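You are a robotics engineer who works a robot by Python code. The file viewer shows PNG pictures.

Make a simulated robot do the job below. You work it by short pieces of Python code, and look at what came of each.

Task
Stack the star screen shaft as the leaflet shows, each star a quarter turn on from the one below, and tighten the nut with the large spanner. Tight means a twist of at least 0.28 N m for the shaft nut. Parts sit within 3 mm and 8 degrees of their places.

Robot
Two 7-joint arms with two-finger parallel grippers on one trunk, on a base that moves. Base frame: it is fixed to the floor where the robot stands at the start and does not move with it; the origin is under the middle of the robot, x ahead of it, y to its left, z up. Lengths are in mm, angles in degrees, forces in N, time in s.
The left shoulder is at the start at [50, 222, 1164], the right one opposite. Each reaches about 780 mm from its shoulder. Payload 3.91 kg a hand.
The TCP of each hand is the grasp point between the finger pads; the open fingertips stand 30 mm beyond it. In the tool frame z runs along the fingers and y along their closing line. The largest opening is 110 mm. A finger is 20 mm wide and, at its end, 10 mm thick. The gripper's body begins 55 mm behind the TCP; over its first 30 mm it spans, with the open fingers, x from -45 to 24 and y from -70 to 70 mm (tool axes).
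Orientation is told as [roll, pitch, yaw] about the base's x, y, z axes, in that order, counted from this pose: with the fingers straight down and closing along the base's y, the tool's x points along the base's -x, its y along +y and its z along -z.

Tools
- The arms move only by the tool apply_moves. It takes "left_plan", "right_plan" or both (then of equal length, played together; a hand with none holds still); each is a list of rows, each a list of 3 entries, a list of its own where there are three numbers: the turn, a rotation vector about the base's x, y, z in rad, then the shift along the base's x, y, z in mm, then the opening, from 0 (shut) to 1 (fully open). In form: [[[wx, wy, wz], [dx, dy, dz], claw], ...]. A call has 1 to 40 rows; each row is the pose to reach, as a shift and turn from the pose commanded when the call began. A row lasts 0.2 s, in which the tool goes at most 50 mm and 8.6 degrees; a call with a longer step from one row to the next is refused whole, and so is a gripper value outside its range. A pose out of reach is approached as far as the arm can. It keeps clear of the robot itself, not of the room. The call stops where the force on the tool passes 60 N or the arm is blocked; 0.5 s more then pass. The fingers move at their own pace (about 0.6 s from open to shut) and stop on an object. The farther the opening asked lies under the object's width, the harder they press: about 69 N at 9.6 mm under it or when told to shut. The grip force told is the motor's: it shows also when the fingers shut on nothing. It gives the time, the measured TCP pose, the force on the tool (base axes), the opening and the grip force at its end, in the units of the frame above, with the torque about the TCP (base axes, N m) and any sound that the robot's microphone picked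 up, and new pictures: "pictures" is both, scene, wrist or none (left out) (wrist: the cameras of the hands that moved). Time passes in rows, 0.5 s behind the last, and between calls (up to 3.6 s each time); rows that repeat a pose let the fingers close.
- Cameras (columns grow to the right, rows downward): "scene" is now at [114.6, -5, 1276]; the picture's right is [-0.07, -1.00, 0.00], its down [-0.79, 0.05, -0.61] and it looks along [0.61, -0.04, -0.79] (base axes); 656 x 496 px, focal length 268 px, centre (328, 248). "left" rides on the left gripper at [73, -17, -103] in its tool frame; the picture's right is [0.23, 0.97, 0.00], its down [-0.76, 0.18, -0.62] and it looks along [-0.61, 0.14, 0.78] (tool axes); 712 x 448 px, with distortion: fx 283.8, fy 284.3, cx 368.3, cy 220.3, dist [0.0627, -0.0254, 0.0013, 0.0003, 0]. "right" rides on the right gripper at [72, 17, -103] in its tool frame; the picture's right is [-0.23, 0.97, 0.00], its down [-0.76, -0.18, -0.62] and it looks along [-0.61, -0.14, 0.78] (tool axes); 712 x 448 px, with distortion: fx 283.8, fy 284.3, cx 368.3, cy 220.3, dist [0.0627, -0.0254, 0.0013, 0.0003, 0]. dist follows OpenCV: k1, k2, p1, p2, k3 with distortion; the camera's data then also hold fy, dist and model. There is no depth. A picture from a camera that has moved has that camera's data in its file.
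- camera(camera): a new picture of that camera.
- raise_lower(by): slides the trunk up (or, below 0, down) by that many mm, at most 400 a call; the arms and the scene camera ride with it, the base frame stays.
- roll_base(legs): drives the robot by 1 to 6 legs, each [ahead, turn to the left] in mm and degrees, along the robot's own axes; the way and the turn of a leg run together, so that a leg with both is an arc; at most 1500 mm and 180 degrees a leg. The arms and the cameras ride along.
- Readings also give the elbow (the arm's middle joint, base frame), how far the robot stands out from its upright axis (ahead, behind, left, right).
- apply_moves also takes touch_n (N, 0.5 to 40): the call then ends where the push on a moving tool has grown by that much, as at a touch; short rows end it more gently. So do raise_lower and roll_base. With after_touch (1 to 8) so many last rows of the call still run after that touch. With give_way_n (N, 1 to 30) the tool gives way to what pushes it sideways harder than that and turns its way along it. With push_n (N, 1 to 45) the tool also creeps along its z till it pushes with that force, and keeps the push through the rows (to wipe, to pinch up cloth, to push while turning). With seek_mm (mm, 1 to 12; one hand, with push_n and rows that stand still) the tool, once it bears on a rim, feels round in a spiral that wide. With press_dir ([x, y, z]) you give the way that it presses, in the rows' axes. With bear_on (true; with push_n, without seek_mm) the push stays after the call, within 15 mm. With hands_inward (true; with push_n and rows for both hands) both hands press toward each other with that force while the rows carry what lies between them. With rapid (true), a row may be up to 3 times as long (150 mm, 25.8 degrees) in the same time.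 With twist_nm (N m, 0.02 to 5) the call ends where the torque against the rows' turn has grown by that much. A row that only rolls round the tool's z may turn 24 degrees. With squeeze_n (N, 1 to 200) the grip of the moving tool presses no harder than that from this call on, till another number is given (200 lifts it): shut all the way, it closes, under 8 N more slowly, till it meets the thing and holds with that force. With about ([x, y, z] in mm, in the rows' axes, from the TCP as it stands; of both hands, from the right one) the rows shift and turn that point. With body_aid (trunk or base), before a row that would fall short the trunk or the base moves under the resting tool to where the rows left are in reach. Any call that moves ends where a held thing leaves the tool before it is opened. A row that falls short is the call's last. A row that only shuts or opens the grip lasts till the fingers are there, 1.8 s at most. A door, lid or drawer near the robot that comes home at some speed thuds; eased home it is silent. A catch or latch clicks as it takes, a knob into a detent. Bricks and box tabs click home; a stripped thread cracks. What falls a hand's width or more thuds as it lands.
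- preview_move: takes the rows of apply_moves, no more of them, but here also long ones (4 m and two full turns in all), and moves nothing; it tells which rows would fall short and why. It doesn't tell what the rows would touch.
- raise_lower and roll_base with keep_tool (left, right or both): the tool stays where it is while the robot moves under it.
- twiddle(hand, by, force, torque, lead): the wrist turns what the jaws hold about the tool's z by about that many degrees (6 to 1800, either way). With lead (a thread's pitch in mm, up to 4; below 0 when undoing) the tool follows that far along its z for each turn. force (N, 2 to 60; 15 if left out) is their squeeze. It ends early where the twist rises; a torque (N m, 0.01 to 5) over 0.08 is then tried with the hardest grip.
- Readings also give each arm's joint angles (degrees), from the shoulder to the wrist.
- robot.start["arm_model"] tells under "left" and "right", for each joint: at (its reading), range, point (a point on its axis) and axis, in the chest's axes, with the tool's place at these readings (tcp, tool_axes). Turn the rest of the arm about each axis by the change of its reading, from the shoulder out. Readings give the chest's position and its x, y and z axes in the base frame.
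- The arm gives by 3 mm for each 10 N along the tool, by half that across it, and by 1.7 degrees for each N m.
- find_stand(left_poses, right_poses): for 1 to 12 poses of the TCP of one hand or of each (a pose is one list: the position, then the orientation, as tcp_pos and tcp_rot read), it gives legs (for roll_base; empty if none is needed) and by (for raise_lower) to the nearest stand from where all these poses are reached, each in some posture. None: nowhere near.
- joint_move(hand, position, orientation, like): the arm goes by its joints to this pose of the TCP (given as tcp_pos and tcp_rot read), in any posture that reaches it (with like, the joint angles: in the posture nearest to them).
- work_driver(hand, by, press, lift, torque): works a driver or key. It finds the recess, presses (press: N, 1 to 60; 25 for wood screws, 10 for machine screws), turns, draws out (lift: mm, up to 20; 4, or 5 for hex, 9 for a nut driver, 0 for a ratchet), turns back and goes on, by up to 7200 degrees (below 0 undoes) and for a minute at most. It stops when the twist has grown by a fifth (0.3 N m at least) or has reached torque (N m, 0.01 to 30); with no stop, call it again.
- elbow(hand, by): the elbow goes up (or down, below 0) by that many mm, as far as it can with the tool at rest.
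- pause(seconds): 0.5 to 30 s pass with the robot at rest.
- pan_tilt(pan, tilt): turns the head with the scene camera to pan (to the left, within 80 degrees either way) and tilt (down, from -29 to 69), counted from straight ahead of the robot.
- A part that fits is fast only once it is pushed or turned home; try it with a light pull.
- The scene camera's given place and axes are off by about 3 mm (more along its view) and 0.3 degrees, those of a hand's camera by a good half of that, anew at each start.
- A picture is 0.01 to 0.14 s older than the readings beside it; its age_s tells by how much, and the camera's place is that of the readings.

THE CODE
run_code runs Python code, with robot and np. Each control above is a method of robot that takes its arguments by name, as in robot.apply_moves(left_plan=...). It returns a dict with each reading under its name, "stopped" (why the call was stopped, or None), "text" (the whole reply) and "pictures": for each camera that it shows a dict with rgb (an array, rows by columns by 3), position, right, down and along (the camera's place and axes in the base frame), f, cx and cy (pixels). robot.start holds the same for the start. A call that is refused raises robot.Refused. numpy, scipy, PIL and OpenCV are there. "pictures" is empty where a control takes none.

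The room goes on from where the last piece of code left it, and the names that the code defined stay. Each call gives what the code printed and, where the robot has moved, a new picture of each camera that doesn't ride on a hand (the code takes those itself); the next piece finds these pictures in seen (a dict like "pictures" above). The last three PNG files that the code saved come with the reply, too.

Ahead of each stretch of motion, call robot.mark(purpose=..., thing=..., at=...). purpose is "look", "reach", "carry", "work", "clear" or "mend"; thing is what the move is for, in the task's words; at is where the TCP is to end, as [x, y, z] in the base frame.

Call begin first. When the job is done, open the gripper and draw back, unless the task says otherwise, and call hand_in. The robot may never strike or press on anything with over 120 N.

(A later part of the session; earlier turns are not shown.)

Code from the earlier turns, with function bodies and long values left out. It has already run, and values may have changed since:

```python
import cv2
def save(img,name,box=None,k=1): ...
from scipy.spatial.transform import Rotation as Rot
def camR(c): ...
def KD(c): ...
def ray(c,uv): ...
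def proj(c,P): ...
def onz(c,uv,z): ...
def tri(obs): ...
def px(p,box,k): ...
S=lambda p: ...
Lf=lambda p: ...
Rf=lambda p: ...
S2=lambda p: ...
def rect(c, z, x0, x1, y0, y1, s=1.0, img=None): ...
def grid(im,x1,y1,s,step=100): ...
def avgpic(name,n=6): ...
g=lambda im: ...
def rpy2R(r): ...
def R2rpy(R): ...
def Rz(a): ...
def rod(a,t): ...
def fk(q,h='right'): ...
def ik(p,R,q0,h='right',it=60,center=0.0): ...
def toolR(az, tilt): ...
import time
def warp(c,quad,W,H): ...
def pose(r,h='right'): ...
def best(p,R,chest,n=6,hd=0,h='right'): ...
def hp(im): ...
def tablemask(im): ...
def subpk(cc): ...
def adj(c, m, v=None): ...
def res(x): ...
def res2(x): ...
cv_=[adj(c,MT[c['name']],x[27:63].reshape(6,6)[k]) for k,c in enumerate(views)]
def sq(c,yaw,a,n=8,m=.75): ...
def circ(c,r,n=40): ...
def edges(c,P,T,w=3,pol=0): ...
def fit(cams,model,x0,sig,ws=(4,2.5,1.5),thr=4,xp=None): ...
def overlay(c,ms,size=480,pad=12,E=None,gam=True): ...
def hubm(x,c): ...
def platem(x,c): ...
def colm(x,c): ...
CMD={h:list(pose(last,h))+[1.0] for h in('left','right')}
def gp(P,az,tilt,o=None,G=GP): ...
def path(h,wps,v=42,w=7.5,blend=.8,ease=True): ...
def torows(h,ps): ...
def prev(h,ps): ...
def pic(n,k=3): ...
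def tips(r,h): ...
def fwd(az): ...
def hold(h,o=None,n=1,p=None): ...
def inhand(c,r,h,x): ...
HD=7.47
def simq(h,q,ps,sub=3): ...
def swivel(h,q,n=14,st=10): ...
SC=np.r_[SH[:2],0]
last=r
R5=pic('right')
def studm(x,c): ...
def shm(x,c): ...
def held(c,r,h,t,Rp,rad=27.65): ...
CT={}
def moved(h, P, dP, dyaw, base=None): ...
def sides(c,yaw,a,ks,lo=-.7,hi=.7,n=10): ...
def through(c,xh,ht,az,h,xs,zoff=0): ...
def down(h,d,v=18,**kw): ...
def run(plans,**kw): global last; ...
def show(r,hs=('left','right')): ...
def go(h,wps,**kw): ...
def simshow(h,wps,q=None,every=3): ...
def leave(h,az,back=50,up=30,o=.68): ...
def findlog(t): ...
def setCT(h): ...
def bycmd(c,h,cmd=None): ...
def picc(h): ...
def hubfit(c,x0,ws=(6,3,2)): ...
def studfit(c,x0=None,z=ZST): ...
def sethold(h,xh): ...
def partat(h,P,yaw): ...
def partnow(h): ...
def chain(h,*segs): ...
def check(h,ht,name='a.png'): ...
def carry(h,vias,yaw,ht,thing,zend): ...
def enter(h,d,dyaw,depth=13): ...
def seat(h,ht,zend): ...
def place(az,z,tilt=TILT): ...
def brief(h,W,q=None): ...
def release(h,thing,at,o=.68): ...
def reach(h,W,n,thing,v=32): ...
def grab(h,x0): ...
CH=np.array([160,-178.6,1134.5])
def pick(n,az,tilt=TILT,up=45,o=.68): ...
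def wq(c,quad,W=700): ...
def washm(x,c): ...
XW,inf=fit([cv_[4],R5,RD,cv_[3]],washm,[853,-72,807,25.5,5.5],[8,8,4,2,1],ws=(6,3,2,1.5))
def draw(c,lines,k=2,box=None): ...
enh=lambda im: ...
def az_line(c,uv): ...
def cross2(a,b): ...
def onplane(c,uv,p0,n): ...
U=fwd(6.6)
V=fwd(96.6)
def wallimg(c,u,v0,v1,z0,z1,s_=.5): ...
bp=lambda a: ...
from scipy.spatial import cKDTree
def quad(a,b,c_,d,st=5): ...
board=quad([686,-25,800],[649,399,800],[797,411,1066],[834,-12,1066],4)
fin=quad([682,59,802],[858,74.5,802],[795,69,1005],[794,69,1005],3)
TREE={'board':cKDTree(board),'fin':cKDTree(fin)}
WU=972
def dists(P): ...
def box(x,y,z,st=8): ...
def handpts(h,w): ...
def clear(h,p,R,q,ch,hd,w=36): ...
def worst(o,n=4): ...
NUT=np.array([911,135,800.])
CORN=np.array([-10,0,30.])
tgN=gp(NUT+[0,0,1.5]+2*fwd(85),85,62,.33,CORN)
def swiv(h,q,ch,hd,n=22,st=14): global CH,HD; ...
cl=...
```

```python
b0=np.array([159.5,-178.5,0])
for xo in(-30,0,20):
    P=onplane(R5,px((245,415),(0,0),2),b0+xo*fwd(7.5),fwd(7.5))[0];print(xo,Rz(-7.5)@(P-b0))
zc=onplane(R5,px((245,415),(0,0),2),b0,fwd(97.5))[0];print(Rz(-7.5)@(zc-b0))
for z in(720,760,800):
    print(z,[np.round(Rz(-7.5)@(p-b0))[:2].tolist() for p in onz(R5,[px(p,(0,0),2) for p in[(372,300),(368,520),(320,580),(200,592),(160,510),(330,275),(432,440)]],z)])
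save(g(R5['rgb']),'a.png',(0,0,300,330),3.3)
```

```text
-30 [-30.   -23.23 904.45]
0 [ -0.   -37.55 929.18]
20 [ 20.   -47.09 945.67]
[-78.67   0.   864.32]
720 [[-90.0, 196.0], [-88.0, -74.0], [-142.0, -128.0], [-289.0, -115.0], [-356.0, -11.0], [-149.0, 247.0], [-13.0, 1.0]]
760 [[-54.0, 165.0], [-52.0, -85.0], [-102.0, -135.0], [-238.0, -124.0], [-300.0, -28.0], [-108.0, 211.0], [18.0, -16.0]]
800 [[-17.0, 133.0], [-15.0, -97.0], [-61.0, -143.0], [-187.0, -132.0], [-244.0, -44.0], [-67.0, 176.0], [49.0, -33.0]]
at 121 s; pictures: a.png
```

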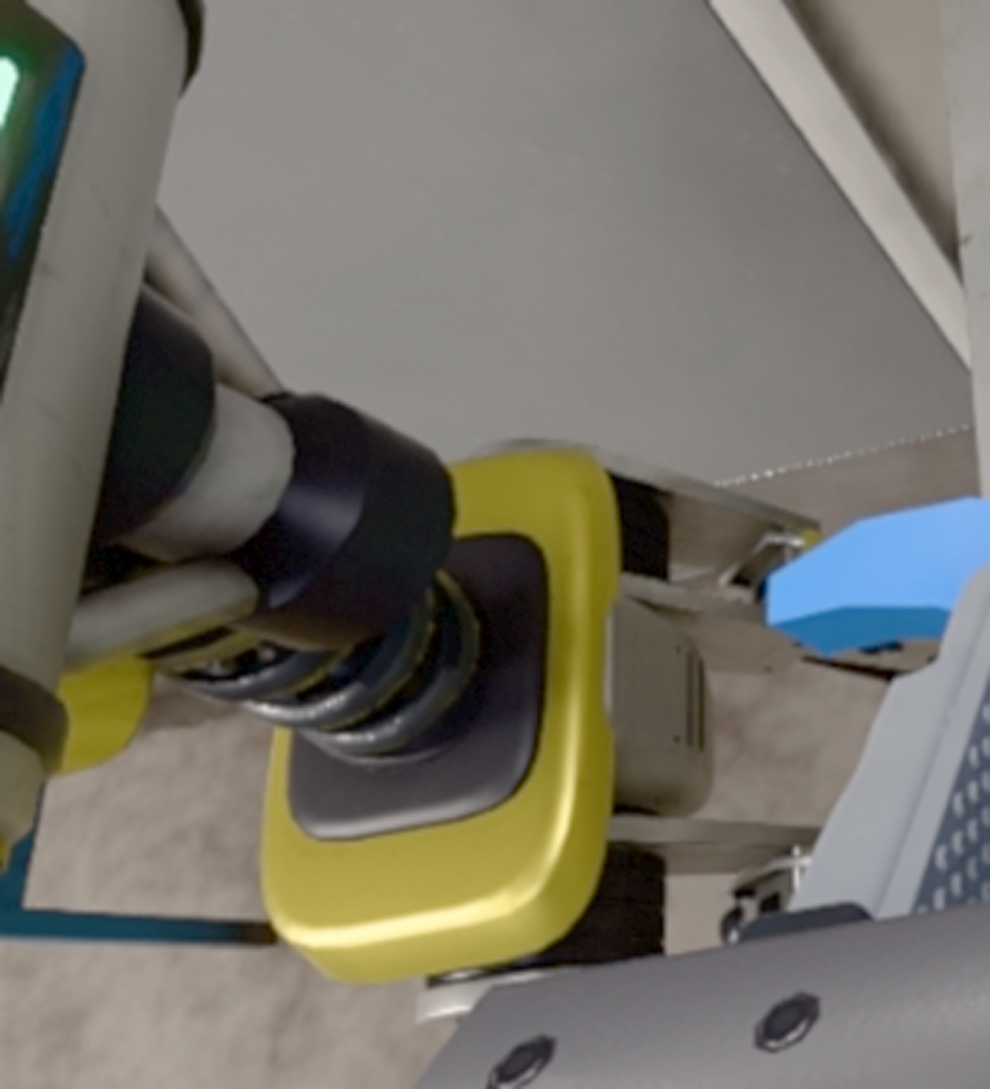

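```python
def evalst(h,ch,hd,seeds):
    bs=None
    for q0 in seeds:
        q,e,m=ik(Rz(-hd)@(tgN[0]-ch),Rz(-hd)@tgN[1],q0,h)
        if e>1: continue
        for _,qq,m,el in swiv(h,q,ch,hd,10,18):
            cl={k:v for k,v in clear(h,tgN[0],tgN[1],qq,ch,hd).items() if 'arm' in k}
            sc_=min(min(cl.values()),3*m)
            if bs is None or sc_>bs[0]: bs=(round(sc_),np.round(qq),np.round(el),worst(cl,2))
    return bs
t0=time.time()
for dl in(-50,-60,-70):
    u=340-(30*np.cos(np.radians(dl))+160*abs(np.sin(np.radians(dl))))
    for v in(-196,-230):
        for cz in(1170,1200,1225):
            ch=u*U+v*V+[0,0,cz];print('L',dl,round(u),v,cz,evalst('left',ch,6.6+dl,[[50,70,-120,38,-95,65,125]]))
for dl in(25,45,60):
    u=340-(30*np.cos(np.radians(dl))+160*abs(np.sin(np.radians(dl))))
    for v in(-196,-260):
        for cz in(1100,1135,1180):
            ch=u*U+v*V+[0,0,cz];print('R',dl,round(u),v,cz,evalst('right',ch,6.6+dl,[[60,40,-70,30,-65,55,-60]]))
print(time.time()-t0)
```

```text
L -50 198 -196 1170 (-31, array([  76.,   56., -136.,   49., -108.,   81.,  138.]), array([ 696.,   12., 1113.]), [('arm-board', -31), ('arm-fin', 43)])
L -50 198 -196 1200 (-21, array([  69.,   51., -137.,   40., -103.,   77.,  137.]), array([ 692.,   -8., 1114.]), [('arm-board', -21), ('arm-wall', 49)])
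L -50 198 -196 1225 (-13, array([  61.,   45., -136.,   28.,  -98.,   73.,  133.]), array([ 681.,  -26., 1107.]), [('arm-board', -13), ('arm-wall', 49)])
L -50 198 -230 1170 (-24, array([  76.,   60., -137.,   50., -110.,   78.,  138.]), array([ 696.,   -2., 1117.]), [('arm-board', -24), ('arm-wall', 49)])
L -50 198 -230 1200 (-15, array([  69.,   54., -138.,   42., -104.,   74.,  137.]), array([ 694.,  -23., 1119.]), [('arm-board', -15), ('arm-wall', 49)])
L -50 198 -230 1225 (-6, array([  61.,   49., -137.,   31.,  -98.,   70.,  134.]), array([ 686.,  -40., 1113.]), [('arm-board', -6), ('arm-wall', 49)])
L -60 186 -196 1170 (-22, array([  74.,   69., -138.,   52., -107.,   76.,  139.]), array([ 701.,   -7., 1123.]), [('arm-board', -22), ('arm-wall', 49)])
L -60 186 -196 1200 (-11, array([  66.,   63., -138.,   44., -100.,   72.,  138.]), array([ 700.,  -29., 1126.]), [('arm-board', -11), ('arm-wall', 49)])
L -60 186 -196 1225 (-4, array([  57.,   57., -137.,   34.,  -93.,   69.,  135.]), array([ 693.,  -45., 1120.]), [('arm-board', -4), ('arm-wall', 49)])
L -60 186 -230 1170 (-14, array([  73.,   72., -139.,   52., -107.,   73.,  138.]), array([ 701.,  -24., 1126.]), [('arm-board', -14), ('arm-wall', 49)])
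L -60 186 -230 1200 (-3, array([  64.,   66., -139.,   44., -100.,   68.,  138.]), array([ 701.,  -47., 1128.]), [('arm-board', -3), ('arm-wall', 49)])
L -60 186 -230 1225 (4, array([  55.,   60., -137.,   34.,  -93.,   65.,  135.]), array([ 695.,  -63., 1122.]), [('arm-board', 4), ('arm-wall', 49)])
L -70 179 -196 1170 (-8, array([  67.,   80., -139.,   53., -102.,   70.,  139.]), array([ 706.,  -37., 1131.]), [('arm-board', -8), ('arm-stack', 49)])
L -70 179 -196 1200 (4, array([  57.,   73., -138.,   45.,  -92.,   64.,  138.]), array([ 706.,  -61., 1132.]), [('arm-board', 4), ('arm-wall', 49)])
L -70 179 -196 1225 (10, array([  47.,   67., -137.,   35.,  -84.,   62.,  135.]), array([ 699.,  -76., 1125.]), [('arm-board', 10), ('arm-wall', 49)])
L -70 179 -230 1170 (3, array([  64.,   82., -139.,   52., -101.,   65.,  139.]), array([ 706.,  -60., 1132.]), [('arm-board', 3), ('arm-stack', 32)])
L -70 179 -230 1200 (14, array([  52.,   74., -139.,   43.,  -90.,   60.,  137.]), array([ 708.,  -84., 1131.]), [('arm-board', 14), ('arm-stack', 39)])
L -70 179 -230 1225 (19, array([  42.,   68., -137.,   34.,  -80.,   57.,  134.]), array([ 700.,  -97., 1122.]), [('arm-board', 19), ('arm-stack', 41)])
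R 25 245 -196 1100 (-19, array([  82.,   11., -136.,   30.,   32.,   37., -102.]), array([ 695., -215., 1043.]), [('arm-stack', -19), ('arm-wall', 49)])
R 25 245 -196 1135 None
R 25 245 -196 1180 None
R 25 245 -260 1100 None
R 25 245 -260 1135 None
R 25 245 -260 1180 None
R 45 206 -196 1100 (-13, array([  86.,   46., -130.,   52.,   30.,   30., -112.]), array([ 726., -226., 1070.]), [('arm-stack', -13), ('arm-wall', 49)])
R 45 206 -196 1135 (-5, array([  79.,   42., -129.,   44.,   35.,   34., -116.]), array([ 719., -211., 1079.]), [('arm-stack', -5), ('arm-wall', 49)])
R 45 206 -196 1180 (1, array([  72.,   33., -142.,   29.,   54.,   42., -120.]), array([ 699., -175., 1086.]), [('arm-stack', 1), ('arm-wall', 49)])
R 45 206 -260 1100 (-2, array([  85.,   31., -143.,   38.,   46.,   34., -110.]), array([ 712., -219., 1063.]), [('arm-stack', -2), ('arm-wall', 49)])
R 45 206 -260 1135 (-3, array([  76.,   28., -133.,   26.,   38.,   37., -107.]), array([ 699., -211., 1055.]), [('arm-stack', -3), ('arm-wall', 49)])
R 45 206 -260 1180 None
R 60 186 -196 1100 (-30, array([  94.,   68., -142.,   61.,   41.,   33., -122.]), array([ 730., -208., 1092.]), [('arm-stack', -30), ('arm-wall', 49)])
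R 60 186 -196 1135 (-16, array([  84.,   64., -139.,   55.,   48.,   37., -127.]), array([ 727., -190., 1104.]), [('arm-stack', -16), ('arm-wall', 49)])
R 60 186 -196 1180 (5, array([  72.,   57., -136.,   44.,   56.,   42., -129.]), array([ 717., -165., 1112.]), [('arm-stack', 5), ('arm-board', 47)])
R 60 186 -260 1100 (-7, array([  89.,   57., -140.,   53.,   44.,   31., -118.]), array([ 731., -219., 1082.]), [('arm-stack', -7), ('arm-wall', 49)])
R 60 186 -260 1135 (2, array([  77.,   56., -126.,   46.,   38.,   32., -117.]), array([ 725., -214., 1082.]), [('arm-stack', 2), ('arm-wall', 49)])
R 60 186 -260 1180 (7, array([  70.,   46., -138.,   31.,   57.,   41., -121.]), array([ 705., -179., 1091.]), [('arm-stack', 7), ('arm-wall', 49)])
15.37424087524414
at 121 s; pictures: none, as the robot has not moved
```

```python
def brief2(h,W,q=None,start=None,verbose=True):
    sv=CMD[h];q=last[h+'_joint angles'] if q is None else q
    if start is not None: CMD[h]=start
    for w in W:
        ps=path(h,[w],v=30,w=6);o=simq(h,q,ps);q=o[-1][0];CMD[h]=ps[-1];cl={}
        for (p,R,op),a in zip(ps,o):
            for k,v in clear(h,p,R,a[0],CH,HD,op*110+2).items(): cl[k]=min(v,cl.get(k,999))
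        print(np.round(w[0]),np.round(q),'err',round(max(a[1] for a in o),1),'m',round(min(a[2] for a in o)),'el',np.round(o[-1][3]),worst(cl,3))
    CMD[h]=sv;return q
CH=np.array([160,-179.3,1136.]);HD=7.47
WP=np.r_[XW[:2],800]
for az,tl in((-10,42),(5,40),(0,32)):
    print(az,tl)
    W=[[CMD['left'][0]+[8,8,50],CMD['left'][1],.62],gp([690,-120,1090],-50,30,.62,CORN),gp(WP+[-10,-10,70],az,tl,.62,CORN),gp(WP+[0,0,1.5],az,tl,.62,CORN)]
    brief2('left',W)
```

```text
-10 42
[ 569. -162. 1126.] [113.  11. -98.  69. -33.  92. -84.] err 0.0 m 23 el [ 447.  119. 1250.] [('fing-stack', 0), ('hand-stack', 63), ('arm-stack', 160)]
[ 686. -115. 1121.] [ 130.   15. -123.   79.  -42.   51.  -11.] err 0.0 m 24 el [ 400.  136. 1317.] [('fing-stack', 27), ('hand-stack', 101), ('fing-board', 132)]
[827. -79. 899.] [ 103.   -5. -147.   54.  -75.   20.   49.] err 0.0 m 0 el [ 475.   50. 1184.] [('hand-board', 1), ('fing-board', 8), ('hand-stack', 47)]
[837. -69. 830.] [  89.   -6. -145.   40.  -75.   19.   41.] err 0.0 m 0 el [ 478.   45. 1115.] [('hand-board', 1), ('arm-board', 28), ('fing-board', 37)]
5 40
[ 569. -162. 1126.] [113.  11. -98.  69. -33.  92. -84.] err 0.0 m 23 el [ 447.  119. 1250.] [('fing-stack', 0), ('hand-stack', 63), ('arm-stack', 160)]
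[ 686. -115. 1121.] [ 130.   15. -123.   79.  -42.   51.  -11.] err 0.0 m 24 el [ 400.  136. 1317.] [('fing-stack', 27), ('hand-stack', 101), ('fing-board', 132)]
[827. -82. 899.] [ 101.  -10. -147.   48.  -78.   32.   65.] err 0.0 m 0 el [ 475.   23. 1175.] [('hand-board', 10), ('fing-board', 17), ('hand-stack', 43)]
[837. -72. 831.] [  87.  -12. -146.   33.  -79.   31.   58.] err 0.0 m 0 el [ 475.   14. 1104.] [('hand-board', 2), ('arm-stack', 26), ('fing-board', 29)]
0 32
[ 569. -162. 1126.] [113.  11. -98.  69. -33.  92. -84.] err 0.0 m 23 el [ 447.  119. 1250.] [('fing-stack', 0), ('hand-stack', 63), ('arm-stack', 160)]
[ 686. -115. 1121.] [ 130.   15. -123.   79.  -42.   51.  -11.] err 0.0 m 24 el [ 400.  136. 1317.] [('fing-stack', 27), ('hand-stack', 101), ('fing-board', 132)]
[832. -81. 901.] [  98.  -11. -147.   36.  -54.   39.   35.] err 0.0 m 0 el [ 476.   16. 1158.] [('hand-board', 5), ('fing-board', 15), ('hand-stack', 53)]
[842. -71. 832.] [  80.  -15. -140.   13.  -58.   41.   25.] err 5.1 m 0 el [ 468.   -3. 1073.] [('hand-board', 1), ('arm-stack', 22), ('arm-board', 31)]
at 121 s; pictures: none, as the robot has not moved
```

```python
def simall(u,v,dl,cz,azw=40,tlw=35):
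    global CH,HD
    CH=np.array([160,-179.3,1136.]);HD=7.47
    W=[[CMD['left'][0]+[8,8,50],CMD['left'][1],.62],gp([700,-110,1090],-60,25,.62,CORN)]
    q=brief2('left',W);st=[W[-1][0]+[0,0,cz-1136],W[-1][1],.62];c0=np.array([160,-179.3,cz]);c1=u*U+v*V+[0,0,cz]
    for t in np.linspace(0,1,25):
        CH=c0+(c1-c0)*t;HD=7.47+(6.6+dl-7.47)*t;q=simq('left',q,[st])[0][0]
    print('turned',np.round(q),CH,HD)
    pre=gp(WP+[0,-5,60],azw,tlw,.62,CORN)
    W=[pre,gp(WP+[0,0,1.5],azw,tlw,.62,CORN),pre,gp([700,-150,1095],-70,tlw,.5,CORN),gp(SC+[0,0,1095],-150,tlw,.5,CORN),gp(SC+[0,0,1061],-150,tlw,.5,CORN),gp(SC+[10,5,1100],-150,tlw,.6,CORN),
       gp([720,-140,1090],-50,20,.33,CORN),gp([865,-100,860],60,10,.33,CORN),gp([890,10,825],83,40,.33,CORN),gp(NUT+[-4,-45,15],85,60,.33,CORN),tgN]
    return brief2('left',W,q,st)
q=simall(175,-215,-73,1210)
```

```text
[ 569. -162. 1126.] [113.  11. -98.  69. -33.  92. -84.] err 0.0 m 23 el [ 447.  119. 1250.] [('fing-stack', 0), ('hand-stack', 63), ('arm-stack', 160)]
[ 698. -107. 1121.] [ 125.   12. -119.   67.  -41.   64.  -25.] err 0.0 m 24 el [ 420.  126. 1296.] [('fing-stack', 30), ('hand-stack', 101), ('fing-board', 120)]
turned [113. 135. -56. 125. -72. 115.   0.] [ 198.55 -193.46 1210.  ] -66.4
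[842. -82. 890.] [ 136.  138. -135.  109. -159.   92.   89.] err 7.5 m 0 el [ 560.   58. 1047.] [('fing-board', 23), ('hand-board', 24), ('arm-stack', 47)]
[842. -77. 832.] [ 139.  140. -143.  101. -163.   83.   91.] err 0.0 m 1 el [ 553.   51. 1033.] [('hand-board', 34), ('arm-stack', 38), ('fing-board', 49)]
[842. -82. 890.] [ 136.  138. -135.  109. -159.   91.   89.] err 0.0 m 2 el [ 561.   58. 1048.] [('hand-board', 33), ('arm-stack', 39), ('fing-board', 47)]
[ 697. -142. 1125.] [136. 144. -77. 133. -81. 111. -13.] err 89.0 m 0 el [ 533.   74. 1048.] [('hand-board', 27), ('fing-board', 34), ('arm-stack', 49)]
[ 559. -174. 1125.] [126. 135. -85. 139. -45. 115. -57.] err 0.0 m 0 el [ 566.   86. 1098.] [('fing-stack', 22), ('arm-stack', 66), ('hand-stack', 89)]
[ 559. -174. 1091.] [127. 140. -92. 140. -53. 114. -63.] err 0.0 m 0 el [ 543.   90. 1081.] [('fing-stack', 0), ('hand-stack', 61), ('arm-stack', 88)]
[ 569. -169. 1130.] [122. 134. -83. 136. -44. 115. -60.] err 0.0 m 0 el [ 565.   91. 1109.] [('fing-stack', 4), ('hand-stack', 71), ('arm-stack', 89)]
[ 719. -139. 1122.] [105. 138. -72. 131. -83.  98.   9.] err 0.0 m 0 el [ 536.  121. 1163.] [('fing-stack', 30), ('arm-stack', 94), ('hand-stack', 102)]
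[867. -96. 891.] [ 112.  115. -125.   88. -109.   77.  106.] err 0.0 m 8 el [ 636.   51. 1157.] [('hand-board', 33), ('arm-board', 45), ('fing-board', 61)]
[889.  -2. 854.] [ 103.   97. -147.   71. -111.   74.  137.] err 0.0 m 0 el [ 685.  -11. 1187.] [('arm-board', 34), ('hand-board', 36), ('hand-wall', 37)]
[905.  69. 839.] [  65.   76. -147.   50.  -90.   63.  141.] err 0.0 m 0 el [ 711.  -98. 1160.] [('hand-wall', 15), ('fing-fin', 19), ('fing-wall', 29)]
[909. 115. 824.] [  47.   71. -145.   38.  -76.   56.  134.] err 0.0 m 0 el [ 704. -101. 1124.] [('hand-fin', 3), ('hand-wall', 6), ('hand-table', 18)]
at 121 s; pictures: none, as the robot has not moved
```

```python
def keep(h,q,st,c0,h0,c1,h1):
    global CH,HD
    em=0
    for t in np.linspace(0,1,25):
        CH=c0+(c1-c0)*t;HD=h0+(h1-h0)*t;a=simq(h,q,[st])[0];q=a[0];em=max(em,a[1])
    print('-- turned',np.round(q),'err',round(em,1),np.round(a[3]),CH,HD);return q
def ride(st,c0,h0,c1,h1): return [c1+Rz(h1-h0)@(st[0]-c0),Rz(h1-h0)@st[1],st[2]]
def simall(cz,azw=25,tlw=30):
    global CH,HD
    CH=np.array([160,-179.3,1136.]);HD=7.47
    W=[[CMD['left'][0]+[8,8,50],CMD['left'][1],.62],gp([700,-110,1090],-70,25,.62,CORN)]
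    q=brief2('left',W);st=W[-1];c1=np.array([199,-184.5,1136])
    q=keep('left',q,st,CH,HD,c1,-22.5)
    pre=gp(WP+[0,-5,60],azw,tlw,.62,CORN)
    W=[pre,gp(WP+[0,0,1.5],azw,tlw,.62,CORN),pre,gp([700,-150,1095],-70,tlw,.5,CORN),gp(SC+[0,0,1095],-110,tlw,.5,CORN),gp(SC+[0,0,1061],-110,tlw,.5,CORN),gp(SC+[10,5,1100],-110,tlw,.6,CORN),gp([780,-130,1010],-20,20,.33,CORN)]
    q=brief2('left',W,q,st);c2=c1+[0,0,cz-1136];st=ride(W[-1],c1,0,c2,0)
    q=keep('left',q,st,c2,-22.5,c2,-68)
    W=[gp([865,-100,860],60,10,.33,CORN),gp([890,10,825],83,40,.33,CORN),gp(NUT+[-4,-45,15],85,60,.33,CORN),tgN]
    W=W+W[-2::-1]+[gp([760,-130,1090],-30,25,.2,CORN)]
    q=brief2('left',W,q,st)
    q=keep('left',q,W[-1],c2,-68,c2,7)
    q=brief2('left',[gp(SC+[0,0,1100],-100,62,.2,CORN),gp(SC+[0,0,1080],-100,62,.2,CORN),gp(SC+[0,0,1080],-150,62,.2,CORN)],q,W[-1])
simall(1210)
```

```text
[ 569. -162. 1126.] [113.  11. -98.  69. -33.  92. -84.] err 0.0 m 23 el [ 447.  119. 1250.] [('fing-stack', 0), ('hand-stack', 63), ('arm-stack', 160)]
[ 699. -107. 1121.] [ 122.   12. -116.   63.  -40.   69.  -37.] err 0.0 m 24 el [ 428.  125. 1283.] [('fing-stack', 30), ('hand-stack', 102), ('fing-board', 123)]
-- turned [ 152.   61. -136.  108.  -57.   69.  -12.] err 0.0 [ 506.  204. 1267.] [ 199.  -184.5 1136. ] -22.5
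[843. -79. 891.] [ 114.   36. -146.   87. -101.   54.  103.] err 0.0 m 0 el [ 609.   64. 1222.] [('hand-board', 13), ('fing-board', 19), ('hand-stack', 64)]
[843. -74. 832.] [ 106.   34. -147.   83. -106.   49.  108.] err 0.0 m 0 el [ 619.   51. 1190.] [('hand-board', 23), ('fing-board', 43), ('arm-board', 59)]
[843. -79. 891.] [ 114.   36. -146.   87. -101.   54.  103.] err 0.0 m 0 el [ 609.   64. 1223.] [('hand-board', 23), ('fing-board', 40), ('arm-board', 64)]
[ 698. -144. 1126.] [ 146.   60. -129.  109.  -59.   64.   -8.] err 0.0 m 0 el [ 519.  193. 1265.] [('hand-board', 19), ('fing-board', 28), ('hand-stack', 57)]
[ 553. -172. 1126.] [ 145.   61. -119.  124.  -43.   68.  -32.] err 0.0 m 19 el [ 519.  196. 1260.] [('fing-stack', 14), ('hand-stack', 90), ('hand-board', 158)]
[ 553. -172. 1092.] [ 142.   62. -121.  128.  -47.   64.  -33.] err 0.0 m 16 el [ 523.  199. 1249.] [('fing-stack', 0), ('hand-stack', 61), ('arm-stack', 158)]
[ 563. -167. 1131.] [ 144.   62. -119.  122.  -42.   70.  -34.] err 0.0 m 18 el [ 519.  198. 1258.] [('fing-stack', 4), ('hand-stack', 70), ('arm-stack', 168)]
[ 779. -130. 1042.] [ 139.   42. -143.   99.  -71.   57.   43.] err 0.0 m 4 el [ 553.  116. 1298.] [('fing-stack', 9), ('hand-stack', 71), ('hand-board', 79)]
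-- turned [ 127.  130.  -85.  124. -106.  115.   33.] err 0.0 [ 595.   73. 1105.] [ 199.  -184.5 1210. ] -68.0
[867. -96. 891.] [ 142.  129. -128.   88. -130.   96.   96.] err 0.0 m 1 el [ 610.   35. 1065.] [('hand-board', 36), ('arm-board', 44), ('arm-stack', 55)]
[889.  -2. 854.] [ 145.  123. -146.   72. -149.   96.  119.] err 0.0 m 1 el [ 633.   17. 1075.] [('arm-board', 23), ('hand-board', 36), ('hand-wall', 37)]
[905.  69. 839.] [ 159.  125. -147.   52. -164.   92.  117.] err 72.0 m 0 el [ 640.  -14. 1054.] [('arm-board', 0), ('hand-wall', 15), ('fing-fin', 19)]
[909. 115. 824.] [ 162.  125. -147.   41. -164.   83.  115.] err 96.8 m 0 el [ 643.  -21. 1052.] [('arm-board', -21), ('hand-fin', 3), ('hand-wall', 6)]
[905.  69. 839.] [ 159.  125. -147.   52. -164.   92.  117.] err 87.4 m 0 el [ 640.  -14. 1054.] [('arm-board', -16), ('hand-wall', 8), ('hand-fin', 9)]
[889.  -2. 854.] [ 152.  129. -142.   72. -160.   99.  113.] err 55.5 m 0 el [ 620.    6. 1046.] [('arm-board', 2), ('hand-wall', 18), ('fing-fin', 21)]
[867. -96. 891.] [ 150.  133. -127.   88. -138.  101.   91.] err 0.0 m 5 el [ 602.   16. 1036.] [('arm-board', 28), ('arm-stack', 30), ('hand-board', 36)]
[ 757. -128. 1121.] [ 132.  135.  -82.  130. -104.  115.   23.] err 0.0 m 0 el [ 577.   74. 1082.] [('hand-board', 33), ('arm-stack', 33), ('arm-board', 51)]
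-- turned [ 109.   13. -104.   74.  -79.   64.   24.] err 0.0 [ 493.  125. 1303.] [ 199.  -184.5 1210. ] 7.0
[ 555. -157. 1123.] [ 80.  41. -77. 111. -51.  52. -51.] err 0.0 m 33 el [ 432.  250. 1171.] [('fing-stack', 16), ('hand-stack', 79), ('fing-board', 124)]
[ 555. -157. 1103.] [ 77.  41. -78. 111. -52.  51. -53.] err 0.0 m 33 el [ 429.  250. 1162.] [('fing-stack', 6), ('hand-stack', 65), ('arm-stack', 163)]
[ 570. -168. 1103.] [ 80.  11. -77.  67. -40. 104. -90.] err 0.0 m 11 el [ 507.  115. 1165.] [('fing-stack', 5), ('hand-stack', 64), ('arm-board', 148)]
at 121 s; pictures: none, as the robot has not moved
```

```python
def simall(cz,azw=35,tlw=30):
    global CH,HD
    CH=np.array([160,-179.3,1136.]);HD=7.47
    W=[[CMD['left'][0]+[8,8,50],CMD['left'][1],.62],gp([710,-125,1090],-60,25,.62,CORN)]
    q=brief2('left',W);st=W[-1];c1=np.array([199,-184.5,1136])
    q=keep('left',q,st,CH,HD,c1,-22.5)
    pre=gp(WP+[0,-25,60],azw,tlw,.62,CORN)
    W=[pre,gp(WP+[0,0,1.5],azw,tlw,.62,CORN),pre,gp([700,-150,1095],-70,tlw,.5,CORN),gp(SC+[0,0,1095],-110,tlw,.5,CORN),gp(SC+[0,0,1061],-110,tlw,.5,CORN),gp(SC+[10,5,1100],-110,tlw,.6,CORN),gp([760,-140,1040],-30,20,.33,CORN),gp([865,-100,860],60,10,.33,CORN)]
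    q=brief2('left',W,q,st);c2=c1+[0,0,cz-1136];st=W[-1]
    q=keep('left',q,st,c1,-22.5,c1,-68);q=keep('left',q,st,c1,-68,c2,-68)
    W=[gp([890,10,825],83,40,.33,CORN),gp(NUT+[-4,-45,15],85,60,.33,CORN),tgN]
    W=W+W[-2::-1]+[st]
    q=brief2('left',W,q,st)
    q=keep('left',q,W[-1],c2,-68,c2,-30)
    q=brief2('left',[gp([720,-130,1090],-50,35,.2,CORN),gp(SC+[0,0,1100],-120,62,.2,CORN),gp(SC+[0,0,1080],-120,62,.2,CORN)],q,W[-1])
simall(1210)
CH=np.array([160,-179.3,1136.]);HD=7.47
```

```text
[ 569. -162. 1126.] [113.  11. -98.  69. -33.  92. -84.] err 0.0 m 23 el [ 447.  119. 1250.] [('fing-stack', 0), ('hand-stack', 63), ('arm-stack', 160)]
[ 708. -122. 1121.] [ 123.    9. -119.   62.  -40.   65.  -26.] err 0.0 m 24 el [ 428.  108. 1292.] [('fing-stack', 28), ('hand-stack', 101), ('fing-board', 124)]
-- turned [ 156.   54. -143.  108.  -56.   62.   -2.] err 0.0 [ 502.  184. 1297.] [ 199.  -184.5 1136. ] -22.5
[ 844. -100.  891.] [ 112.   28. -146.   81.  -93.   58.  110.] err 0.0 m 0 el [ 615.   26. 1223.] [('hand-board', 35), ('fing-board', 40), ('hand-stack', 64)]
[844. -75. 832.] [ 105.   30. -147.   80. -100.   53.  114.] err 0.0 m 0 el [ 622.   33. 1188.] [('hand-board', 34), ('fing-board', 58), ('hand-table', 66)]
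[ 844. -100.  891.] [ 112.   29. -144.   81.  -95.   59.  110.] err 0.0 m 0 el [ 615.   30. 1219.] [('hand-board', 36), ('fing-board', 58), ('arm-board', 73)]
[ 698. -144. 1126.] [ 146.   60. -128.  109.  -59.   64.   -8.] err 0.0 m 1 el [ 520.  193. 1263.] [('hand-board', 39), ('fing-board', 47), ('hand-stack', 56)]
[ 553. -172. 1126.] [ 144.   61. -118.  124.  -43.   68.  -32.] err 0.0 m 19 el [ 520.  196. 1259.] [('fing-stack', 14), ('hand-stack', 90), ('hand-board', 158)]
[ 553. -172. 1092.] [ 141.   63. -121.  128.  -48.   64.  -32.] err 0.0 m 16 el [ 524.  199. 1248.] [('fing-stack', 0), ('hand-stack', 61), ('arm-stack', 158)]
[ 563. -167. 1131.] [ 144.   62. -118.  122.  -43.   70.  -34.] err 0.0 m 18 el [ 519.  198. 1257.] [('fing-stack', 4), ('hand-stack', 70), ('arm-stack', 168)]
[ 759. -140. 1072.] [ 142.   44. -140.  101.  -68.   60.   33.] err 0.0 m 7 el [ 543.  128. 1302.] [('fing-stack', 12), ('hand-stack', 81), ('fing-board', 107)]
[867. -96. 891.] [ 106.   25. -146.   55.  -56.   64.   98.] err 0.0 m 0 el [ 622.    7. 1196.] [('hand-board', 36), ('arm-board', 59), ('fing-board', 66)]
-- turned [ 131.  123. -116.   93. -121.  103.   99.] err 0.0 [ 624.   47. 1031.] [ 199.  -184.5 1136. ] -68.0
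-- turned [ 134.  125. -128.   88. -124.   91.  100.] err 0.0 [ 617.   45. 1090.] [ 199.  -184.5 1210. ] -68.0
[889.  -2. 854.] [ 144.  122. -147.   72. -147.   95.  120.] err 1.1 m 0 el [ 635.   18. 1080.] [('arm-board', 23), ('hand-board', 36), ('hand-wall', 37)]
[905.  69. 839.] [ 159.  125. -147.   52. -164.   92.  117.] err 72.0 m 0 el [ 640.  -14. 1054.] [('arm-board', 0), ('hand-wall', 15), ('fing-fin', 19)]
[909. 115. 824.] [ 162.  125. -147.   41. -164.   83.  115.] err 96.8 m 0 el [ 643.  -21. 1052.] [('arm-board', -21), ('hand-fin', 3), ('hand-wall', 6)]
[905.  69. 839.] [ 159.  125. -147.   52. -164.   92.  117.] err 87.4 m 0 el [ 640.  -14. 1054.] [('arm-board', -16), ('hand-wall', 8), ('hand-fin', 9)]
[889.  -2. 854.] [ 152.  129. -142.   72. -160.   99.  113.] err 55.5 m 0 el [ 620.    6. 1046.] [('arm-board', 2), ('hand-wall', 18), ('fing-fin', 21)]
[867. -96. 891.] [ 150.  133. -127.   88. -138.  101.   91.] err 0.0 m 5 el [ 602.   16. 1036.] [('arm-board', 28), ('arm-stack', 30), ('hand-board', 36)]
-- turned [  97.   40. -135.   61.  -73.   60.  106.] err 127.0 [ 649.   23. 1223.] [ 199.  -184.5 1210. ] -30.0
[ 714. -123. 1120.] [ 153.   85. -141.  127.  -92.   64.   22.] err 0.0 m 2 el [ 529.  222. 1239.] [('hand-board', 26), ('fing-board', 57), ('arm-board', 60)]
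[ 562. -160. 1123.] [ 150.   96. -147.  128.  -37.   62.  -67.] err 0.0 m 0 el [ 507.  238. 1186.] [('fing-stack', 17), ('hand-stack', 79), ('hand-board', 142)]
[ 562. -160. 1103.] [ 145.   95. -147.  128.  -38.   60.  -70.] err 0.0 m 0 el [ 506.  238. 1187.] [('fing-stack', 6), ('hand-stack', 65), ('arm-stack', 163)]
at 121 s; pictures: none, as the robot has not moved
```

```python
c2=np.array([199,-184.5,1210.])
for hd in(-68,-73):
    CH=c2;HD=hd
    qN=simq('left',[35,72,-125,38,-85,58,135],[tgN])[0][0];print(hd,np.round(qN),worst(clear('left',tgN[0],tgN[1],qN,CH,HD),7))
    WB=[gp(NUT+[-4,-45,15],85,61,.33,CORN),gp([893,10,860],80,55,.33,CORN),gp([870,-90,960],55,45,.33,CORN),gp([820,-250,1100],0,35,.33,CORN),gp([690,-480,1130],-60,30,.33,CORN)]
    q=brief2('left',WB,qN,tgN)
    print('forward');q=brief2('left',WB[-2::-1]+[tgN],q,WB[-1])
    print('from washer');CH=np.array([199,-184.5,1136]);HD=-22.5
    st=ride(WB[-1],c2,hd,CH,HD)
    q=brief2('left',[st],[144,62,-118,122,-43,70,-34],gp(SC+[10,5,1100],-110,30,.6,CORN))
    CH=c2;HD=hd;q=brief2('left',WB[-2::-1]+[tgN],q,WB[-1])
CH=np.array([160,-179.3,1136.]);HD=7.47
```

```text
-68 [  37.   75. -125.   40.  -87.   59.  136.] [('hand-fin', 3), ('hand-wall', 6), ('arm-board', 15), ('hand-table', 18), ('fing-wall', 20), ('fing-fin', 23), ('arm-stack', 42)]
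[905.  69. 838.] [  50.   79. -125.   51.  -98.   68.  141.] err 0.0 m 21 el [ 710.  -83. 1155.] [('hand-wall', 8), ('hand-fin', 9), ('fing-fin', 19)]
[890.  -9. 885.] [  67.   92. -116.   75. -116.   84.  144.] err 0.0 m 23 el [ 701.  -38. 1199.] [('hand-wall', 19), ('fing-fin', 22), ('fing-wall', 32)]
[ 862. -102.  988.] [  76.  109.  -97.  108. -129.   96.  128.] err 0.0 m 19 el [ 663.   29. 1225.] [('hand-board', 33), ('hand-wall', 48), ('fing-wall', 56)]
[ 811. -250. 1130.] [  87.  108.  -71.  125. -115.   98.   80.] err 0.0 m 17 el [ 664.   29. 1221.] [('fing-board', 74), ('hand-board', 81), ('fing-wall', 90)]
[ 687. -475. 1161.] [  90.   74.  -67.  116. -103.   91.   47.] err 0.0 m 17 el [ 722. -137. 1218.] [('arm-stack', 73), ('arm-board', 140), ('fing-wall', 172)]
forward
[ 811. -250. 1130.] [  86.  108.  -71.  125. -115.   98.   80.] err 0.0 m 17 el [ 664.   29. 1221.] [('arm-stack', 74), ('arm-board', 140), ('fing-wall', 167)]
[ 862. -102.  988.] [  76.  109.  -97.  108. -129.   96.  128.] err 0.0 m 17 el [ 664.   29. 1226.] [('fing-board', 71), ('hand-board', 75), ('fing-wall', 87)]
[890.  -9. 885.] [  68.   92. -117.   75. -116.   84.  144.] err 0.0 m 20 el [ 701.  -38. 1199.] [('hand-board', 33), ('hand-wall', 43), ('fing-wall', 53)]
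[905.  69. 838.] [  52.   79. -128.   51.  -97.   67.  141.] err 0.0 m 19 el [ 710.  -86. 1156.] [('hand-wall', 15), ('fing-fin', 19), ('fing-wall', 29)]
[909. 115. 824.] [  39.   74. -129.   40.  -85.   59.  136.] err 0.0 m 17 el [ 704.  -89. 1127.] [('hand-fin', 3), ('hand-wall', 6), ('arm-board', 16)]
from washer
[ 748.  -40. 1087.] [ 152.   69. -138.  116.  -91.   71.   50.] err 0.0 m 9 el [ 500.  226. 1235.] [('fing-stack', 20), ('fing-board', 49), ('hand-stack', 100)]
[ 811. -250. 1130.] [ 149.  110. -119.  125. -128.  115.   69.] err 0.4 m 0 el [ 675.   -7. 1132.] [('arm-stack', 61), ('arm-board', 101), ('arm-fin', 128)]
[ 862. -102.  988.] [ 137.  122. -132.  108. -156.  114.  104.] err 0.1 m 0 el [ 632.   32. 1094.] [('arm-stack', 66), ('fing-board', 71), ('hand-board', 75)]
[890.  -9. 885.] [ 151.  124. -147.   75. -164.  106.  117.] err 32.2 m 0 el [ 635.    3. 1064.] [('hand-board', 33), ('arm-stack', 42), ('hand-wall', 43)]
[905.  69. 838.] [ 160.  125. -147.   51. -164.   92.  117.] err 79.5 m 0 el [ 641.  -16. 1053.] [('arm-board', 1), ('hand-wall', 15), ('fing-fin', 19)]
[909. 115. 824.] [ 162.  125. -147.   41. -164.   83.  115.] err 96.8 m 0 el [ 643.  -21. 1052.] [('arm-board', -21), ('hand-fin', 3), ('hand-wall', 6)]
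-73 [  26.   76. -125.   38.  -76.   54.  134.] [('hand-fin', 3), ('hand-wall', 6), ('hand-table', 18), ('fing-wall', 20), ('fing-fin', 23), ('arm-board', 26), ('arm-stack', 30)]
[905.  69. 838.] [  40.   82. -124.   50.  -90.   62.  141.] err 0.0 m 22 el [ 714. -110. 1159.] [('hand-wall', 8), ('hand-fin', 9), ('fing-fin', 19)]
[890.  -9. 885.] [  57.   97. -113.   76. -112.   78.  146.] err 0.0 m 24 el [ 705.  -61. 1214.] [('hand-wall', 19), ('fing-fin', 22), ('fing-wall', 32)]
[ 862. -102.  988.] [  62.  116.  -92.  109. -125.   88.  131.] err 0.0 m 27 el [ 661.    9. 1261.] [('hand-board', 33), ('hand-wall', 48), ('fing-wall', 56)]
[ 811. -250. 1130.] [  70.  121.  -61.  127. -110.   87.   82.] err 0.0 m 17 el [ 641.   32. 1267.] [('fing-board', 74), ('hand-board', 81), ('fing-wall', 90)]
[ 687. -475. 1161.] [  72.   80.  -46.  119. -103.   95.   47.] err 0.0 m 15 el [ 723. -145. 1203.] [('arm-stack', 64), ('arm-board', 149), ('fing-wall', 172)]
forward
[ 811. -250. 1130.] [  68.  122.  -60.  127. -109.   86.   82.] err 0.0 m 15 el [ 639.   31. 1273.] [('arm-stack', 66), ('arm-board', 149), ('fing-wall', 167)]
[ 862. -102.  988.] [  60.  116.  -91.  109. -124.   87.  131.] err 0.0 m 17 el [ 662.    7. 1265.] [('fing-board', 71), ('hand-board', 75), ('fing-wall', 87)]
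[890.  -9. 885.] [  56.   97. -112.   76. -112.   78.  146.] err 0.0 m 26 el [ 705.  -61. 1214.] [('hand-board', 33), ('hand-wall', 43), ('fing-wall', 53)]
[905.  69. 838.] [  42.   82. -127.   50.  -90.   62.  141.] err 0.0 m 20 el [ 714. -111. 1159.] [('hand-wall', 15), ('fing-fin', 19), ('fing-wall', 29)]
[909. 115. 824.] [  27.   75. -128.   38.  -74.   53.  134.] err 0.0 m 18 el [ 707. -114. 1124.] [('hand-fin', 3), ('hand-wall', 6), ('hand-table', 18)]
from washer
[ 733.    7. 1087.] [ 154.   80. -135.  119.  -96.   82.   49.] err 0.0 m 12 el [ 479.  255. 1188.] [('fing-stack', 23), ('fing-board', 60), ('fing-fin', 78)]
[ 811. -250. 1130.] [ 135.  116. -103.  127. -128.  115.   66.] err 0.2 m 0 el [ 667.  -12. 1126.] [('arm-stack', 44), ('arm-board', 99), ('arm-fin', 132)]
[ 862. -102.  988.] [ 129.  129. -123.  109. -156.  112.  102.] err 0.0 m 0 el [ 622.   24. 1092.] [('arm-stack', 57), ('fing-board', 71), ('hand-board', 75)]
[890.  -9. 885.] [ 140.  127. -142.   76. -163.  104.  118.] err 0.0 m 1 el [ 633.   -4. 1071.] [('hand-board', 33), ('arm-stack', 38), ('hand-wall', 43)]
[905.  69. 838.] [ 149.  126. -147.   51. -164.   90.  119.] err 33.6 m 0 el [ 642.  -27. 1060.] [('arm-board', 11), ('hand-wall', 15), ('fing-fin', 19)]
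[909. 115. 824.] [ 152.  126. -147.   39. -164.   80.  116.] err 51.8 m 0 el [ 644.  -34. 1056.] [('arm-board', -11), ('hand-fin', 3), ('hand-wall', 6)]
at 121 s; pictures: none, as the robot has not moved
```

```python
W=[[CMD['left'][0]+[8,8,50],CMD['left'][1],.66],gp([710,-125,1090],-60,25,.62,CORN)]
release('left','sprocket',W[0][0])
TW=25
robot.mark(purpose='reach',thing='washer',at=gp(WP+[0,0,1.3],35,TW,.62,CORN)[0].tolist())
r=go('left',W,v=36)
r=robot.roll_base(legs=[[40,-30]],keep_tool='left');last=r;show(r);print(r['robot x, y, heading'],CMD['left'][0],R2rpy(CMD['left'][1]))
```

```text
left rows 1 err [-0.97 -0.47  0.28] [-0.14  0.14  0.06]
t 121.7 stopped: None chest [159.5, -180.3, 1136.8]
left [559.6, -170.9, 1076.5] [0.0, 35.2, 44.1] F [0.0, 0.4, 0.8] T [0.01, 0.0, -0.02] w 75.0 0.0 q [109.3, 11.9, -100.4, 74.7, -35.2, 84.9, -84.4] el [451.6, 126.8, 1231.8]
   left_mean force : [0.08, 0.03, -0.66]
   right_mean force : [0.07, -0.34, -0.13]
left rows 13 err [-0.29 -0.93  0.18] [-0.09 -0.05 -0.  ]
t 124.8 stopped: None chest [160.1, -179.3, 1135.1]
left [707.9, -122.8, 1121.6] [0.0, 25.1, 120.0] F [1.1, 0.0, 0.1] T [-0.02, 0.02, 0.0] w 68.8 0.1 q [122.2, 9.2, -116.3, 62.1, -42.5, 65.9, -24.8] el [428.6, 110.9, 1286.6]
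t 129.8 stopped: None chest [198.3, -182.9, 1136.5]
left [709.8, -123.8, 1121.3] [0.0, 25.3, 119.7] F [-0.1, 0.7, -0.6] T [-0.01, 0.03, 0.0] w 68.8 0.0 q [154.0, 55.7, -140.1, 108.1, -57.9, 63.4, -1.0] el [505.5, 187.3, 1286.7]
right [416.5, -611.2, 1045.4] [0.2, 54.0, -113.4] F [0.2, -0.1, -0.1] T [0.0, 0.0, 0.02] w 74.7 0.1 q [70.5, 87.8, -65.8, 102.9, -37.5, 80.1, -76.7] el [72.2, -692.1, 1133.9]
[199.5, -184.6, -22.4] [ 708.19 -121.87 1121.42] [  0.  25. 120.]
at 130 s; pictures: scene
```

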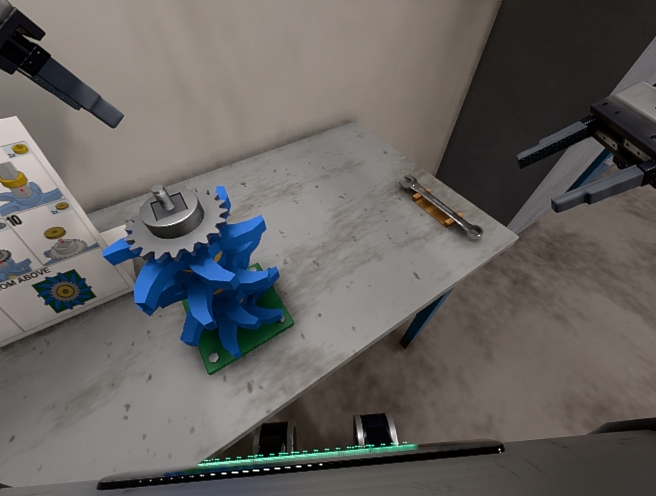

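```python
def campose(c,h):
    c=c.get('raw',c);R=camR(c)@CT[h][1].T;return c['position']-R@CT[h][0],R
def resync(h,w=1.0,c=None):
    c=c or pic(h,1);p1,R1_=campose(c,h);p2,R2_=pose(last,h)
    p=(p1+p2)/2;R=Rot.from_matrix([R1_,R2_]).mean().as_matrix();d=p-CMD[h][0];rv=Rot.from_matrix(R@CMD[h][1].T).as_rotvec()
    print('resync',h,d,np.degrees(rv));CMD[h]=[CMD[h][0]+w*d,Rot.from_rotvec(w*rv).as_matrix()@CMD[h][1],CMD[h][2]]
CMD['right']=ride(CMD['right'],np.array([160,-179.3,0]),7.47,np.array([199,-184,0]),-22.4)
CH=np.array([199,-184,1136.]);HD=-22.4
resync('left',.6)
pre=gp(WP+[0,-15,45],35,TW,.62,CORN)
brief2('left',[pre])
r=go('left',[pre],v=36)
c=pic('left');resync('left',.5,c);c=bycmd(c,'left');LW=c
def washfit(c,x0,ws=(8,3,2)): return fit([c],washm,[*x0[:3],26.1,6.25],[5,5,5,.03,.3],ws=ws)[0]
xw=washfit(c,XW);print(xw,XW)
save(g(c['rgb']),'a.png',k=2);save(overlay(c,washm(xw,0)),'b.png')
```

```text
resync left [ 0.71 -2.04 -0.66] [-0.22 -0.16 -0.33]
[846. -88. 876.] [ 111.   30. -146.   79.  -88.   55.  104.] err 0.0 m 0 el [ 616.   36. 1214.] [('hand-board', 25), ('fing-board', 33), ('hand-stack', 65)]
left rows 14 err [-1.18 -1.74 -0.22] [-0.02 -0.13 -0.24]
t 133.0 stopped: None chest [198.3, -182.8, 1136.9]
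left [844.9, -89.7, 876.2] [0.1, 25.1, -145.2] F [-0.4, -0.9, -0.1] T [-0.03, 0.01, 0.01] w 68.8 0.1 q [99.3, 40.0, -122.8, 79.3, -104.0, 68.4, 102.4] el [615.2, 76.0, 1159.2]
resync left [-2.09 -1.43 -0.94] [-0.04 -0.1  -0.3 ]
[847.18 -70.58 807.31  26.1    6.26] [849.04 -70.89 806.63  26.15   6.26]
at 133 s; pictures: scene, a.png, b.png
```

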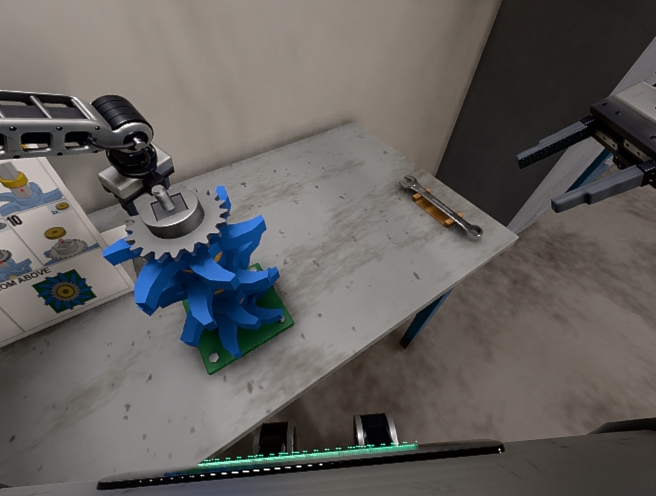

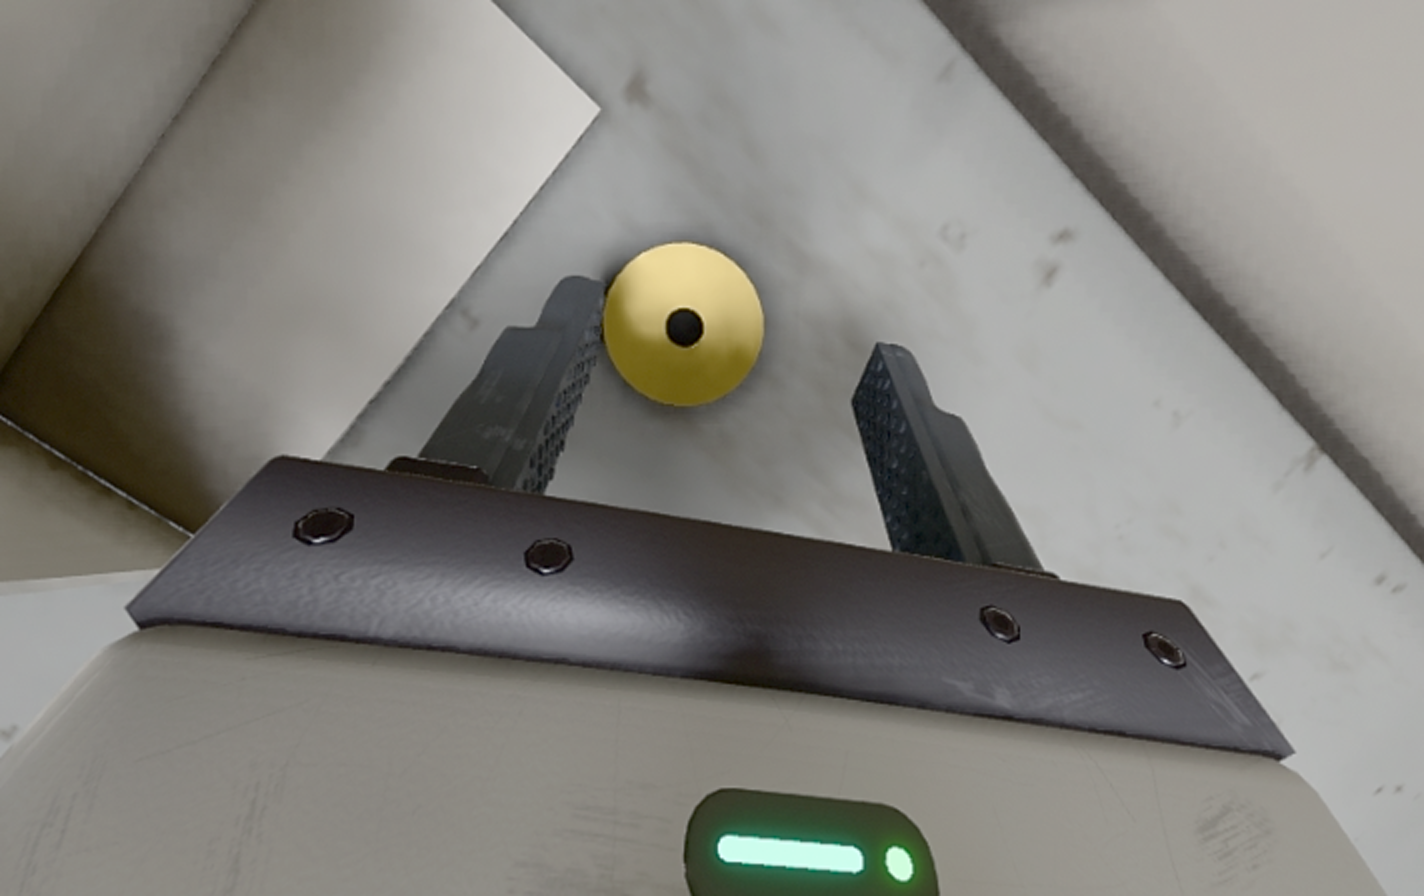

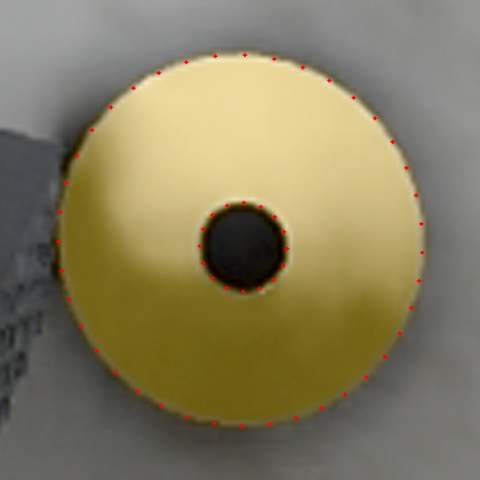

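```python
P=np.r_[xw[:2],801.3]-2*fwd(35)
r=go('left',[gp(P+[0,0,7],35,TW,.62,CORN)],v=20)
r=go('left',[gp(P,35,TW,.62,CORN)],v=4,touch_n=3)
if not r['stopped']:
    r=run({'left':hold('left',0)})
c=picc('left');xw=washfit(c,xw);print(xw)
save(np.hstack([cv2.resize(g(c['rgb']),None,fx=1.25,fy=1.25),overlay(c,washm(xw,0),560)]),'a.png')
```

```text
left rows 3 err [-1.98  0.2   0.48] [-0.07 -0.05 -0.04]
t 133.9 stopped: None chest [198.3, -182.8, 1136.9]
left [840.6, -73.6, 840.2] [0.1, 25.0, -145.0] F [0.8, -0.1, 0.4] T [0.02, 0.01, 0.01] w 68.8 0.1 q [95.4, 41.2, -123.8, 78.8, -106.9, 64.6, 104.1] el [618.9, 83.2, 1149.3]
left rows 3 err [1.32 0.2  0.08] [-0.02 -0.13  0.06]
t 134.8 stopped: None chest [198.4, -182.8, 1136.8]
left [843.9, -73.6, 832.8] [0.1, 25.1, -144.9] F [-0.4, -0.1, -0.5] T [0.02, -0.01, 0.0] w 68.8 0.1 q [94.4, 40.8, -123.9, 77.8, -107.2, 63.9, 104.2] el [621.3, 77.8, 1145.8]
left rows 1 err [ 1.32  0.1  -0.12] [-0.02 -0.13  0.06]
t 135.8 stopped: None chest [198.3, -182.8, 1136.8]
left [843.9, -73.7, 832.6] [0.1, 25.1, -144.9] F [0.3, -0.1, 0.2] T [-0.02, -0.01, 0.02] w 48.8 69.1 q [94.4, 40.8, -123.9, 77.9, -107.3, 63.9, 104.2] el [621.3, 77.8, 1145.8]
   left_mean force : [-0.2, -0.08, 0.05]
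   right_mean force : [0.04, 0.18, 0.12]
[845.61 -71.48 807.35  26.1    6.34]
at 136 s; pictures: scene, a.png
```

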